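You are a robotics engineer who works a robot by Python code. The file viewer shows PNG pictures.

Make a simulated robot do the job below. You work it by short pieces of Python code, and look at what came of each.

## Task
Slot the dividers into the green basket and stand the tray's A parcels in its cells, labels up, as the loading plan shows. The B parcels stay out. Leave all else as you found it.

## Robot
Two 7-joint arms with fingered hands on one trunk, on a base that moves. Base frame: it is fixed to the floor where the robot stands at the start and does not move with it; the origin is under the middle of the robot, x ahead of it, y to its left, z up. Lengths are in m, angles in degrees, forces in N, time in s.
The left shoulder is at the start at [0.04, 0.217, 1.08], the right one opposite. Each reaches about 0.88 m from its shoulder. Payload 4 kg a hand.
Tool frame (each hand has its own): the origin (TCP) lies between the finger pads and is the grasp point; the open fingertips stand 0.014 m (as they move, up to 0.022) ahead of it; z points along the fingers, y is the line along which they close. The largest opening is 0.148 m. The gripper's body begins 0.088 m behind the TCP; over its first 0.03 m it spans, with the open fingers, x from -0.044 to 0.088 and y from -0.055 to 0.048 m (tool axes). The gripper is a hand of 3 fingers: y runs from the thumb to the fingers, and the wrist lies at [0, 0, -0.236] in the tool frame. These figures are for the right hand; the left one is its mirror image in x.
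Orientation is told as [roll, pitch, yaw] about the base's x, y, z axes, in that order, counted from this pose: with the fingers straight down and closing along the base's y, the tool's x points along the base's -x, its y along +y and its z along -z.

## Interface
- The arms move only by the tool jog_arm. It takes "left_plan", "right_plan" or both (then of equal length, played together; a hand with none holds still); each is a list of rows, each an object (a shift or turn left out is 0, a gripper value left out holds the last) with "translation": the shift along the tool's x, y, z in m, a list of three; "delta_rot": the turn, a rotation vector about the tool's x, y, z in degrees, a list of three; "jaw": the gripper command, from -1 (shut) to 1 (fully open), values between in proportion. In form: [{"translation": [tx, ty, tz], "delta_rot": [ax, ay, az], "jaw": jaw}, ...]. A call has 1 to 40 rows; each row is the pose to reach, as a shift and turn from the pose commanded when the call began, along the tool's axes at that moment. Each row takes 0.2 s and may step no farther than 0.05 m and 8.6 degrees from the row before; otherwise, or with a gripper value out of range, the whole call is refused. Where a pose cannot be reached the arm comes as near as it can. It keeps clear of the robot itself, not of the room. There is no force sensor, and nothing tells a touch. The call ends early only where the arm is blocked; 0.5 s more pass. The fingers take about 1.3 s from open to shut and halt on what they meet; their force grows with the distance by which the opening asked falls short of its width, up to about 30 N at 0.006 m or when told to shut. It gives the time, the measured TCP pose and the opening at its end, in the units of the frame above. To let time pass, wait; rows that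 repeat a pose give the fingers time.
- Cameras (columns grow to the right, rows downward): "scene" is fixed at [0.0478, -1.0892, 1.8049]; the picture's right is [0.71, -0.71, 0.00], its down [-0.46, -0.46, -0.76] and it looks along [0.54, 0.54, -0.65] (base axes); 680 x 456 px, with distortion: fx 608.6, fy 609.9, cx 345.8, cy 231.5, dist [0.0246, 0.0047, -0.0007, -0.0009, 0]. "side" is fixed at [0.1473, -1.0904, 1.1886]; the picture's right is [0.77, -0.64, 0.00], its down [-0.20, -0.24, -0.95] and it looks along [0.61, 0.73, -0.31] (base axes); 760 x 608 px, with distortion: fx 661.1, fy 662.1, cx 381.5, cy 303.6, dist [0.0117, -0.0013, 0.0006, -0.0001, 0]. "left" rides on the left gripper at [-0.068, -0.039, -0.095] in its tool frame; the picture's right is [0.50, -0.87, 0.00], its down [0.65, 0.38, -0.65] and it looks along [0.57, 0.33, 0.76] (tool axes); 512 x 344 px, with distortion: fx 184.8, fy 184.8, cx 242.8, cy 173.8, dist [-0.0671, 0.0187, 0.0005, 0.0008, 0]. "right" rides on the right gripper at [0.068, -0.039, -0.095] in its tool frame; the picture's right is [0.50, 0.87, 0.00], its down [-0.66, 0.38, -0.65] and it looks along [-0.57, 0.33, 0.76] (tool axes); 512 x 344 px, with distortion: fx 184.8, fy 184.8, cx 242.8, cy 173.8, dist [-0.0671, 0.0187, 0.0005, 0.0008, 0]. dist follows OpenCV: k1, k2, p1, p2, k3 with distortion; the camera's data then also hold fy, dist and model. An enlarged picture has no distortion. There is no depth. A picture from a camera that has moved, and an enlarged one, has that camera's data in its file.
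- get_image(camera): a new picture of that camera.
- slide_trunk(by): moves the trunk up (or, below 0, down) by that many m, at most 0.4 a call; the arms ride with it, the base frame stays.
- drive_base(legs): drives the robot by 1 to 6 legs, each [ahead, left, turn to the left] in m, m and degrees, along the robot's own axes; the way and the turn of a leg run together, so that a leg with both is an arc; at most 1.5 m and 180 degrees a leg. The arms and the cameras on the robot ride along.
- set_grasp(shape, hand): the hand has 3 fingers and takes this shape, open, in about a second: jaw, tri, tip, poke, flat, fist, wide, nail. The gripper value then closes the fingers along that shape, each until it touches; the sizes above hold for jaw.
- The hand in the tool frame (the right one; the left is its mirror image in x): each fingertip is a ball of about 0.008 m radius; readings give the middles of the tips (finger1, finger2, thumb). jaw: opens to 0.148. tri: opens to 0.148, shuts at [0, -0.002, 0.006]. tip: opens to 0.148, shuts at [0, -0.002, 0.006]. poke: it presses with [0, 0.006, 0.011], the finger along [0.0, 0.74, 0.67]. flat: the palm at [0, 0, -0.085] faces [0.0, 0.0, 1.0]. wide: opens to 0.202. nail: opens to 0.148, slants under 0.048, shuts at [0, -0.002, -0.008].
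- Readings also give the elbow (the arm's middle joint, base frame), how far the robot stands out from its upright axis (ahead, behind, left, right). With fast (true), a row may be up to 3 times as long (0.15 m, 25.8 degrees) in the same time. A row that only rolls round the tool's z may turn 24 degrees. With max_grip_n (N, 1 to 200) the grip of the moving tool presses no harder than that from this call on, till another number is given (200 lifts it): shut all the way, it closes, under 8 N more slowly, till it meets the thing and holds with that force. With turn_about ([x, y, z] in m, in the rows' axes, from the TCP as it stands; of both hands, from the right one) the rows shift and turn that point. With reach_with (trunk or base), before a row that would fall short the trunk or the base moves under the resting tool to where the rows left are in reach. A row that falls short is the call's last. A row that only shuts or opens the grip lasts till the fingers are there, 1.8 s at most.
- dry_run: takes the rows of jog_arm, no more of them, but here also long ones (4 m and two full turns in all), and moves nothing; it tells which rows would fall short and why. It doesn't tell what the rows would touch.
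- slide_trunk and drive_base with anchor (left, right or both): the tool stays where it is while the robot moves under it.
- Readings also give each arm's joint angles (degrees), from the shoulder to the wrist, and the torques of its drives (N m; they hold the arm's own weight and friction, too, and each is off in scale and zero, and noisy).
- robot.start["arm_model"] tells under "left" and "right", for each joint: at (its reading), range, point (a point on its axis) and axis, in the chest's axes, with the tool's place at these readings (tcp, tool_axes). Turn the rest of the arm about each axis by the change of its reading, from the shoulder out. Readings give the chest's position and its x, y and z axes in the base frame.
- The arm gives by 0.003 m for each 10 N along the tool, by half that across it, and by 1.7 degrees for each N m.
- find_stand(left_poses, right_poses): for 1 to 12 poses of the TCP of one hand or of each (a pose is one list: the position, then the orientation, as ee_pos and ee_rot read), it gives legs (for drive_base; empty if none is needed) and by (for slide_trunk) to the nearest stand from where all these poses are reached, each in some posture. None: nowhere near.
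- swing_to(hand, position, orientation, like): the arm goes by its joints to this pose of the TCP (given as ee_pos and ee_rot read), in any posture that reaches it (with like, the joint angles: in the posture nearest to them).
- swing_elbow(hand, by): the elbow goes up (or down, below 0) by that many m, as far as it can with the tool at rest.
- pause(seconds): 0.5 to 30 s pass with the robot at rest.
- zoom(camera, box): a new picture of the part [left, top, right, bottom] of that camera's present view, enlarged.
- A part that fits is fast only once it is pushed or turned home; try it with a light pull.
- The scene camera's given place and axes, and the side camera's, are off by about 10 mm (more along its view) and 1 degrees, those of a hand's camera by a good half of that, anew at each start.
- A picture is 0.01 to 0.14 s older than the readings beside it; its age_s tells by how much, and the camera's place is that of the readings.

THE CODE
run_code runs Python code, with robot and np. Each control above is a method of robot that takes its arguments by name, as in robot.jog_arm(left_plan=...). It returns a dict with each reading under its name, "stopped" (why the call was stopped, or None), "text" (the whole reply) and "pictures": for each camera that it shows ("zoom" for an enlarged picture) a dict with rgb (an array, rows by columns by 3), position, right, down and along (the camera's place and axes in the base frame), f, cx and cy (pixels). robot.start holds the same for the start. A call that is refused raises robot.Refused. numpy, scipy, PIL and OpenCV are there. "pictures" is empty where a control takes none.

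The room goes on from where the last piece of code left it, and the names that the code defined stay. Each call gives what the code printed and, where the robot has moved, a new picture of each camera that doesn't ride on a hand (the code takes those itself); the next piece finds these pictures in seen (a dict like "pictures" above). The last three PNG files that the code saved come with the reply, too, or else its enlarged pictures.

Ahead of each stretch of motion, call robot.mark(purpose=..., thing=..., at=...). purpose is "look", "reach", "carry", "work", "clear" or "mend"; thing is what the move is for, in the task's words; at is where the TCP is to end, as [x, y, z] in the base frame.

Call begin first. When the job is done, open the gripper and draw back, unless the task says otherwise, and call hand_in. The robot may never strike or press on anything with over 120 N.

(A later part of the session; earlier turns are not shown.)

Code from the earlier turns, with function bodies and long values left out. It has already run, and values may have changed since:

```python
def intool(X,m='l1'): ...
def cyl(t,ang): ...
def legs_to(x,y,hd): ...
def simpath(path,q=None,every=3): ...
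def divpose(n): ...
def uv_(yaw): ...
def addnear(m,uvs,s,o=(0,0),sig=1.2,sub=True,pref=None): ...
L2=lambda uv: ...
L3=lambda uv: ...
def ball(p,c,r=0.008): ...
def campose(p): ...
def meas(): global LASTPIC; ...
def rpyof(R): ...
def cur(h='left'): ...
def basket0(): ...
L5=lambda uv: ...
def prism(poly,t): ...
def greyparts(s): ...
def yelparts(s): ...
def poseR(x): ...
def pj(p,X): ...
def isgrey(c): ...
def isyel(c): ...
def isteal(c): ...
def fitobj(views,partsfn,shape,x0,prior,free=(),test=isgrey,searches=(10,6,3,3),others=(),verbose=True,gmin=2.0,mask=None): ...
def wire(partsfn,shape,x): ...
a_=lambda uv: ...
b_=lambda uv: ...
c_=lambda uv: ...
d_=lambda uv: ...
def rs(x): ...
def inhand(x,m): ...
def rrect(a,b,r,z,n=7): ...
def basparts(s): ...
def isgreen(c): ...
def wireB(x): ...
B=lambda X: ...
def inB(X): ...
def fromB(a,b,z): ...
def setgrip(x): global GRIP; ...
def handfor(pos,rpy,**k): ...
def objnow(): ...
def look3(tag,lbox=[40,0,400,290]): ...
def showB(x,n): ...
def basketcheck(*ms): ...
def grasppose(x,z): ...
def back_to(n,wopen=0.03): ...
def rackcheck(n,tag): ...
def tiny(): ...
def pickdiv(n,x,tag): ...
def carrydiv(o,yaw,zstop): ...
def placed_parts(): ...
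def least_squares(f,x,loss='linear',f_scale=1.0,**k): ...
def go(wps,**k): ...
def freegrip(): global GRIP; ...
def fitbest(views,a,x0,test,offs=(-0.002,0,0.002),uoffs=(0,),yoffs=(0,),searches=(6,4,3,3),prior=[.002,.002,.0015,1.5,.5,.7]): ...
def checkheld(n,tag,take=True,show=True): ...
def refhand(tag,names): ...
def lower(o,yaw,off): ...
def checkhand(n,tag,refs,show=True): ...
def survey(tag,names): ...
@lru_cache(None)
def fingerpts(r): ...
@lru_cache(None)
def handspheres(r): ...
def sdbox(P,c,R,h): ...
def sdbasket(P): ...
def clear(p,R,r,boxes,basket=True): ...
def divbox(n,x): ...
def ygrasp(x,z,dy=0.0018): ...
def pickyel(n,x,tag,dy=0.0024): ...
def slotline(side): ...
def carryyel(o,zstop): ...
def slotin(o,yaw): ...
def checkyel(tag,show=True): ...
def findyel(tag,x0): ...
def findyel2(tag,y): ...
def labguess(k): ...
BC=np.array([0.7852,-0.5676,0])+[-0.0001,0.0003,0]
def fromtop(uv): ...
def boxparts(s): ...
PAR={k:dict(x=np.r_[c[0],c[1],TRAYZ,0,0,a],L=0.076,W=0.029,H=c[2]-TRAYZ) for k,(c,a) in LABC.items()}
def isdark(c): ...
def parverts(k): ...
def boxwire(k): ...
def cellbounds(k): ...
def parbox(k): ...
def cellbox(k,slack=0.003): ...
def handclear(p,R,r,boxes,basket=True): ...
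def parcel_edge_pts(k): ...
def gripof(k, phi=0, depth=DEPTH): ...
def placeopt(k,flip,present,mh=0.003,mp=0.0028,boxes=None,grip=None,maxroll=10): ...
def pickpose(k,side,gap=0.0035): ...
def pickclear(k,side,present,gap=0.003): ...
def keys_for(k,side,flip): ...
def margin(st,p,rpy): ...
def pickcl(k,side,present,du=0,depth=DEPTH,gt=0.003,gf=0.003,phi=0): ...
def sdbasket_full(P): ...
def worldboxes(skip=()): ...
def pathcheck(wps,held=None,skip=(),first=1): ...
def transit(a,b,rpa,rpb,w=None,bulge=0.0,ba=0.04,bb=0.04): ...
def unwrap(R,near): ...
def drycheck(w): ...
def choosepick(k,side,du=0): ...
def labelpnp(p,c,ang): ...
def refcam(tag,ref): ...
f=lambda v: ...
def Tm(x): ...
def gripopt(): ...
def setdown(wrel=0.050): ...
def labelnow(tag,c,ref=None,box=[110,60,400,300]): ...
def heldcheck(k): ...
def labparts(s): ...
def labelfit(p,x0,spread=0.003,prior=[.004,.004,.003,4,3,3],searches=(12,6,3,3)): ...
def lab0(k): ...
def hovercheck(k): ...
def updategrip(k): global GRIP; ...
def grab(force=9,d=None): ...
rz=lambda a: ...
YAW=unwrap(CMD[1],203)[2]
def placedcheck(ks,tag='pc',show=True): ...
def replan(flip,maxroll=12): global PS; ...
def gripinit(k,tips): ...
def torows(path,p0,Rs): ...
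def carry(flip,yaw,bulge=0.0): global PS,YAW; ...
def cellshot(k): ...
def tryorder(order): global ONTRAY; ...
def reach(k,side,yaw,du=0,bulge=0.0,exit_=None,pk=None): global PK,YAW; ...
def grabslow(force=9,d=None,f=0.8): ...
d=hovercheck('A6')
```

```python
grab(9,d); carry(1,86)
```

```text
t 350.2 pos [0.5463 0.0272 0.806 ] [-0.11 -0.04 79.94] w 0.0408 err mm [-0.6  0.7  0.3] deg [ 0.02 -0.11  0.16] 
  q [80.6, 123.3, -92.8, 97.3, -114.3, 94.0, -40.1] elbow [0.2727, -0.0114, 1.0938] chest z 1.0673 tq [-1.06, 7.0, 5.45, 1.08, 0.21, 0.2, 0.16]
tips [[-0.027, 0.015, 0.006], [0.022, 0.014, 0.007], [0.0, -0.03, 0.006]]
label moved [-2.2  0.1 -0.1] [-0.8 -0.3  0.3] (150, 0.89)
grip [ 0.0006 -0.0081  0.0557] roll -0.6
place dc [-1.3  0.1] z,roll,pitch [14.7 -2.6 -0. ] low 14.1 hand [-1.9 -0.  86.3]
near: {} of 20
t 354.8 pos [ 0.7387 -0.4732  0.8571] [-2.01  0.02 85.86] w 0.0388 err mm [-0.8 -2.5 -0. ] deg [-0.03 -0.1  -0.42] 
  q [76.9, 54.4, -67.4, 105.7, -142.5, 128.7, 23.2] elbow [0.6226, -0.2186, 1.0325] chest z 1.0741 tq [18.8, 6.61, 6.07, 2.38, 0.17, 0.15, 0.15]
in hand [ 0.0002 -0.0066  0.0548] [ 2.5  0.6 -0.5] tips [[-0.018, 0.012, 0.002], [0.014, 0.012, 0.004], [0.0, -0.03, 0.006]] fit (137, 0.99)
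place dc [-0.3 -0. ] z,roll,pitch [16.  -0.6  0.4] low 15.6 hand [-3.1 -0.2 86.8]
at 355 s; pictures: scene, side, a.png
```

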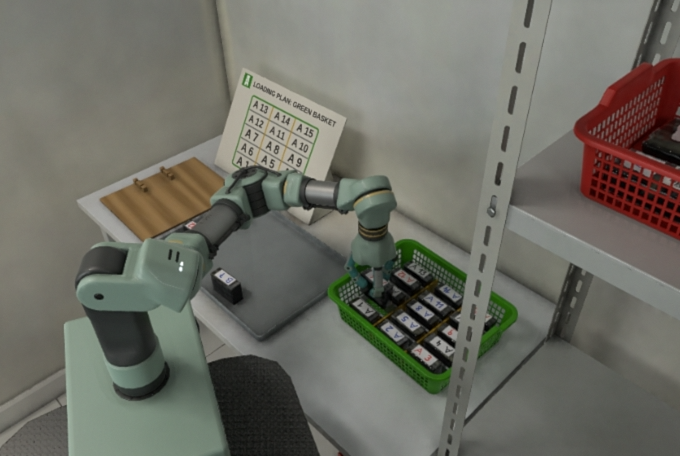

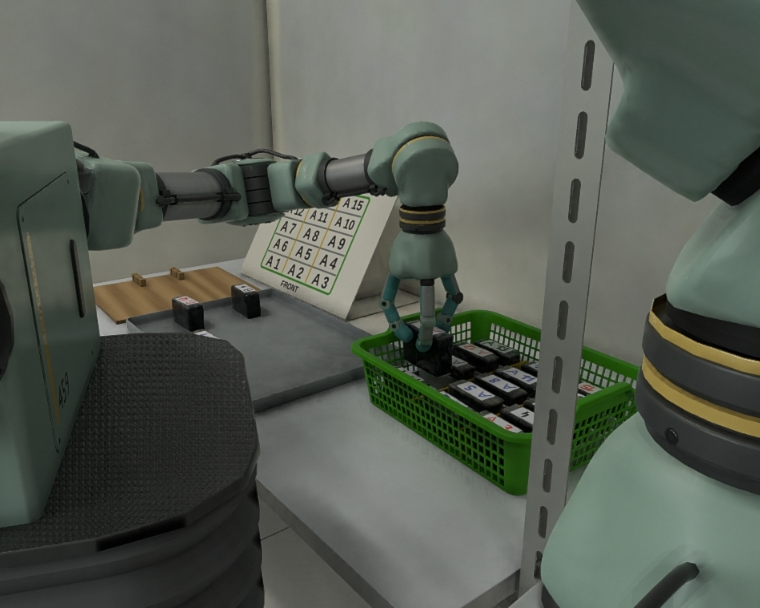

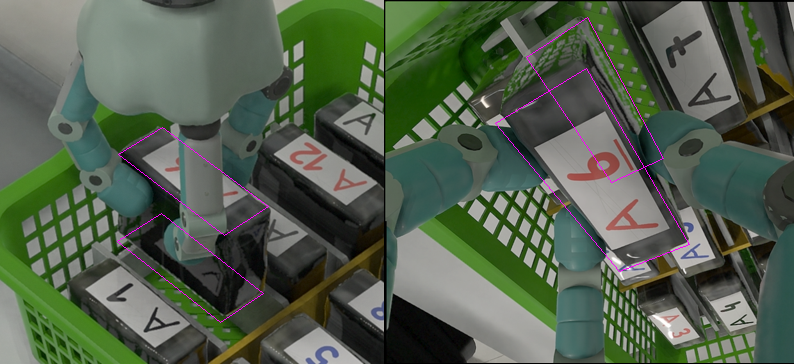

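```python
setdown(); cellshot('A6')
```

```text
t 356.2 pos [ 0.7407 -0.4713  0.8222] [-3.15 -0.13 86.99] w 0.0387 err mm [-0.1  0.3  1.1] deg [-0.06 -0.06  0.19] 
  q [71.7, 54.7, -66.7, 106.5, -144.3, 123.8, 26.8] elbow [0.6184, -0.2194, 1.0111] chest z 1.0741 tq [18.82, 7.38, 6.08, 2.78, 0.15, 0.14, 0.19]
t 357.4 pos [ 0.7408 -0.4712  0.8227] [-3.21 -0.13 87.  ] w 0.0487 err mm [-0.   0.3  1.3] deg [-0.04 -0.1   0.14] 
  q [71.7, 54.7, -66.7, 106.5, -144.3, 123.9, 26.8] elbow [0.6178, -0.2146, 1.0138] chest z 1.0741 tq [18.87, 6.8, 5.56, 2.5, 0.15, 0.2, 0.16]
A6 released: off mm [ 2.5 -3.2 -2.5] tilt [-1.1 -0.3] yaw 0.3 (80, 1.0) tips [[-0.027, 0.015, 0.004], [0.027, 0.016, 0.006], [0.0, -0.033, 0.006]]
at 357 s; pictures: scene, side, a.png
```

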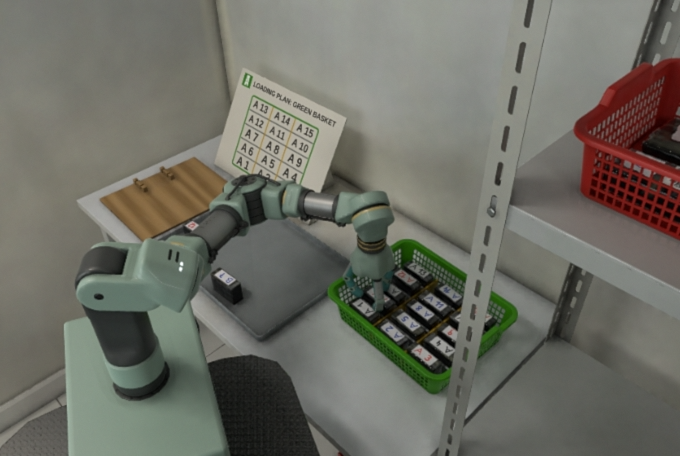

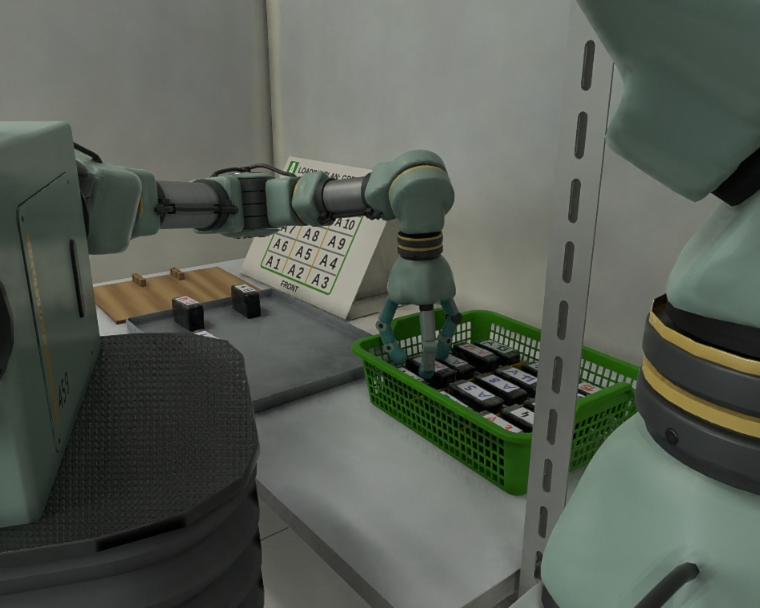

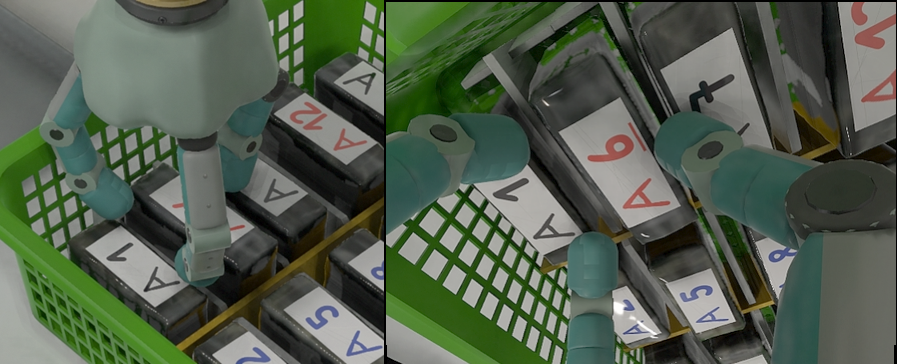

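```python
p,R=cur(); a=unwrap(R,YAW); end=np.array([0.64,-0.28,0.98])
w=[dict(p=p+[0,0,0.03],v=0.022,b=0.012),dict(p=[p[0]-0.002,p[1]+0.004,0.92],rpy=[0,0,a[2]],b=0.035),dict(p=end,rpy=[0,0,100],w=0.148)]
m=pathcheck(w,skip=['A6']); drycheck(w); assert m>-0.001
robot.mark(purpose='clear',thing='green basket',at=[float(v) for v in end]); YAW=100
r=go(w,tol=0.01)
placedcheck(['A1','A2','A3','A4','A5','A6','A7','A8','A9','A11','A12','A13','A14'])
```

```text
near: {} of 11
t 360.2 pos [ 0.6416 -0.278   0.9824] [-0.11  0.1  99.7 ] w 0.1434 err mm [1.6 2.  2.4] deg [-0.08 -0.12 -0.3 ] 
  q [99.8, 85.5, -70.2, 119.4, -138.6, 153.4, 7.3] elbow [0.4957, -0.0718, 1.0971] chest z 1.074 tq [10.44, 1.06, 4.53, 0.76, 0.16, 0.3, 0.13]
A1 in cell: off mm [ 5.  -3.3] tilt [-0.1 -0.1] yaw -1.3 (88, 1.0)
A2 in cell: off mm [3.2 1.3] tilt [0.3 0. ] yaw -3.0 (92, 1.0)
A3 in cell: off mm [2.8 5.7] tilt [0.2 0.4] yaw -0.5 (99, 1.0)
A4 in cell: off mm [ 1.9 -4. ] tilt [0.5 0.2] yaw 0.4 (95, 0.99)
A5 in cell: off mm [-0.6 -4. ] tilt [0.  0.2] yaw -2.8 (92, 1.0)
A6 in cell: off mm [ 3.  -2.5] tilt [-0.3  0.1] yaw -0.1 (85, 1.0)
A7 in cell: off mm [-2.7 -2.3] tilt [0.1 0.1] yaw 1.8 (85, 1.0)
A8 in cell: off mm [ 2.8 -2.2] tilt [-0.1  0.4] yaw -0.5 (89, 1.0)
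A9 in cell: off mm [3.5 0.6] tilt [0.2 0.1] yaw 1.1 (57, 1.0)
A11 in cell: off mm [-1.9 -4.5] tilt [-0.1  0.3] yaw 0.1 (89, 1.0)
A12 in cell: off mm [ 2.6 -3.5] tilt [0.4 0.6] yaw 0.7 (82, 1.0)
A13 in cell: off mm [ 2.8 -4.5] tilt [0.1 0.1] yaw 1.7 (82, 1.0)
A14 in cell: off mm [ 3.7 -7. ] tilt [-0.1  0.4] yaw -3.3 (86, 0.95)
basket moved mm [0.4 0.1] deg -0.21
at 360 s; pictures: scene, side, a.png
```

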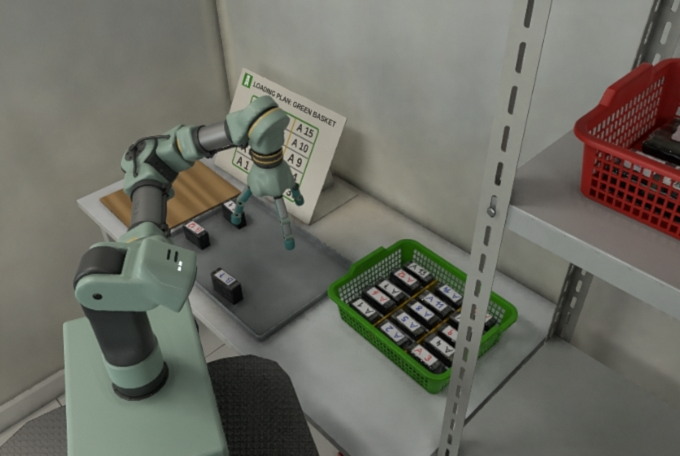

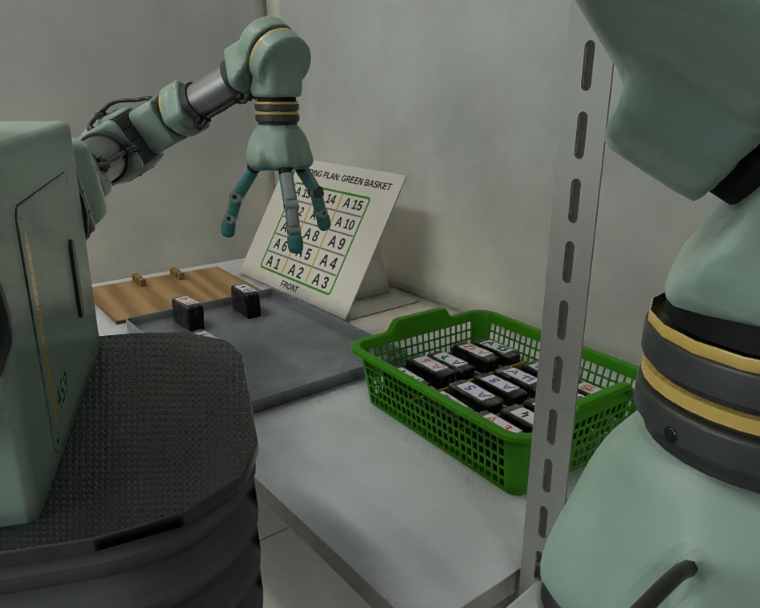

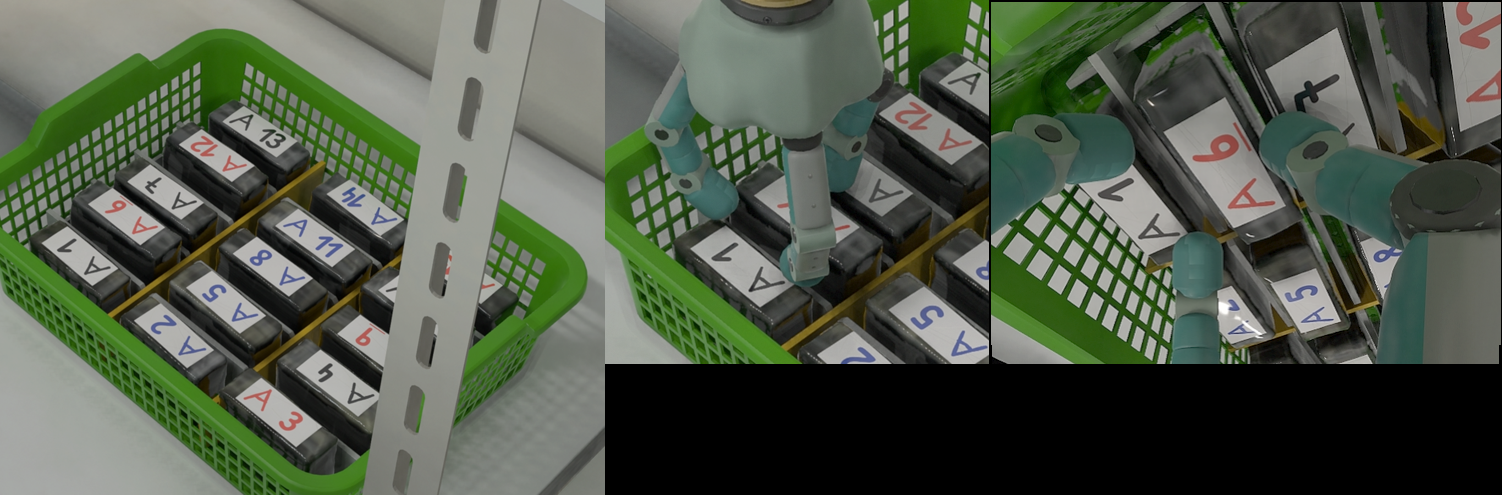

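```python
from PIL import Image
pl=robot.get_image(camera='left')['pictures']['left']
def pix(p,X):
    d=np.array(X)-np.array(p['position']); z=d@np.array(p['along']); return np.array([p['cx']+p['f']*(d@np.array(p['right']))/z,p['cy']+p['f']*(d@np.array(p['down']))/z])
u=pix(pl,[BC[0],BC[1],0.80]); print(u)
box=[int(max(0,u[0]-75)),int(max(0,u[1]-70)),int(min(512,u[0]+75)),int(min(344,u[1]+50))]
z=robot.zoom(camera='left',box=box)['pictures']['zoom']; Image.fromarray(np.clip(np.array(z['rgb'])*1.3,0,255).astype(np.uint8)).save('f1.png')
z=robot.zoom(camera='scene',box=[160,180,290,320])['pictures']['zoom']; Image.fromarray(np.clip(np.array(z['rgb'])*1.3,0,255).astype(np.uint8)).save('f2.png')
z=robot.zoom(camera='side',box=[340,290,650,500])['pictures']['zoom']; Image.fromarray(np.clip(np.array(z['rgb'])*1.4,0,255).astype(np.uint8)).save('f3.png')
```

```text
[349.5327 194.4585]
at 360 s; pictures: f1.png, f2.png, f3.png
```

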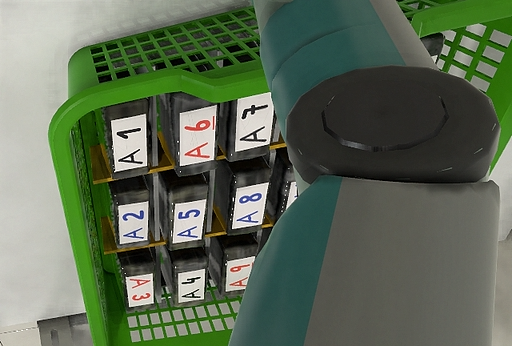

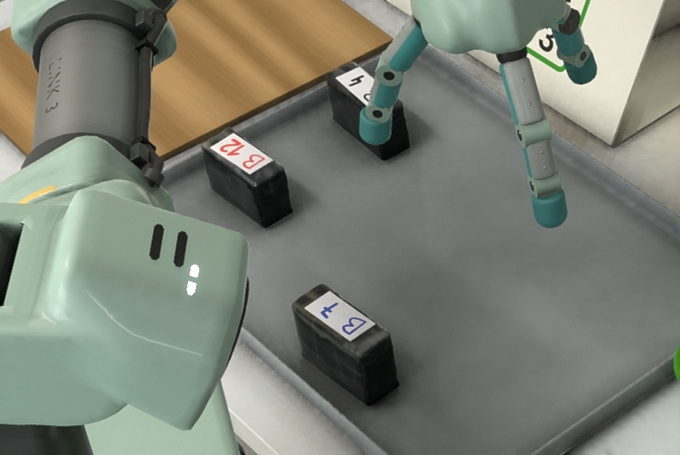

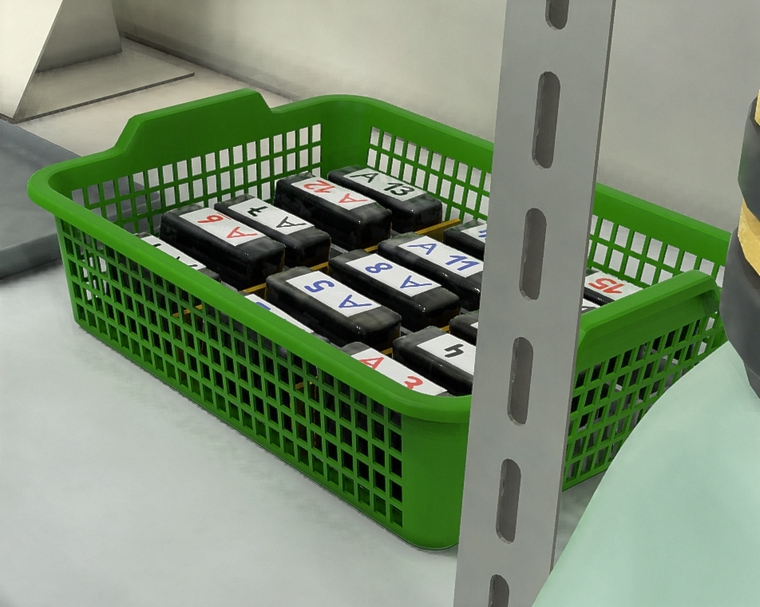

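Request:
hand_in()

```text
Handed in.
```

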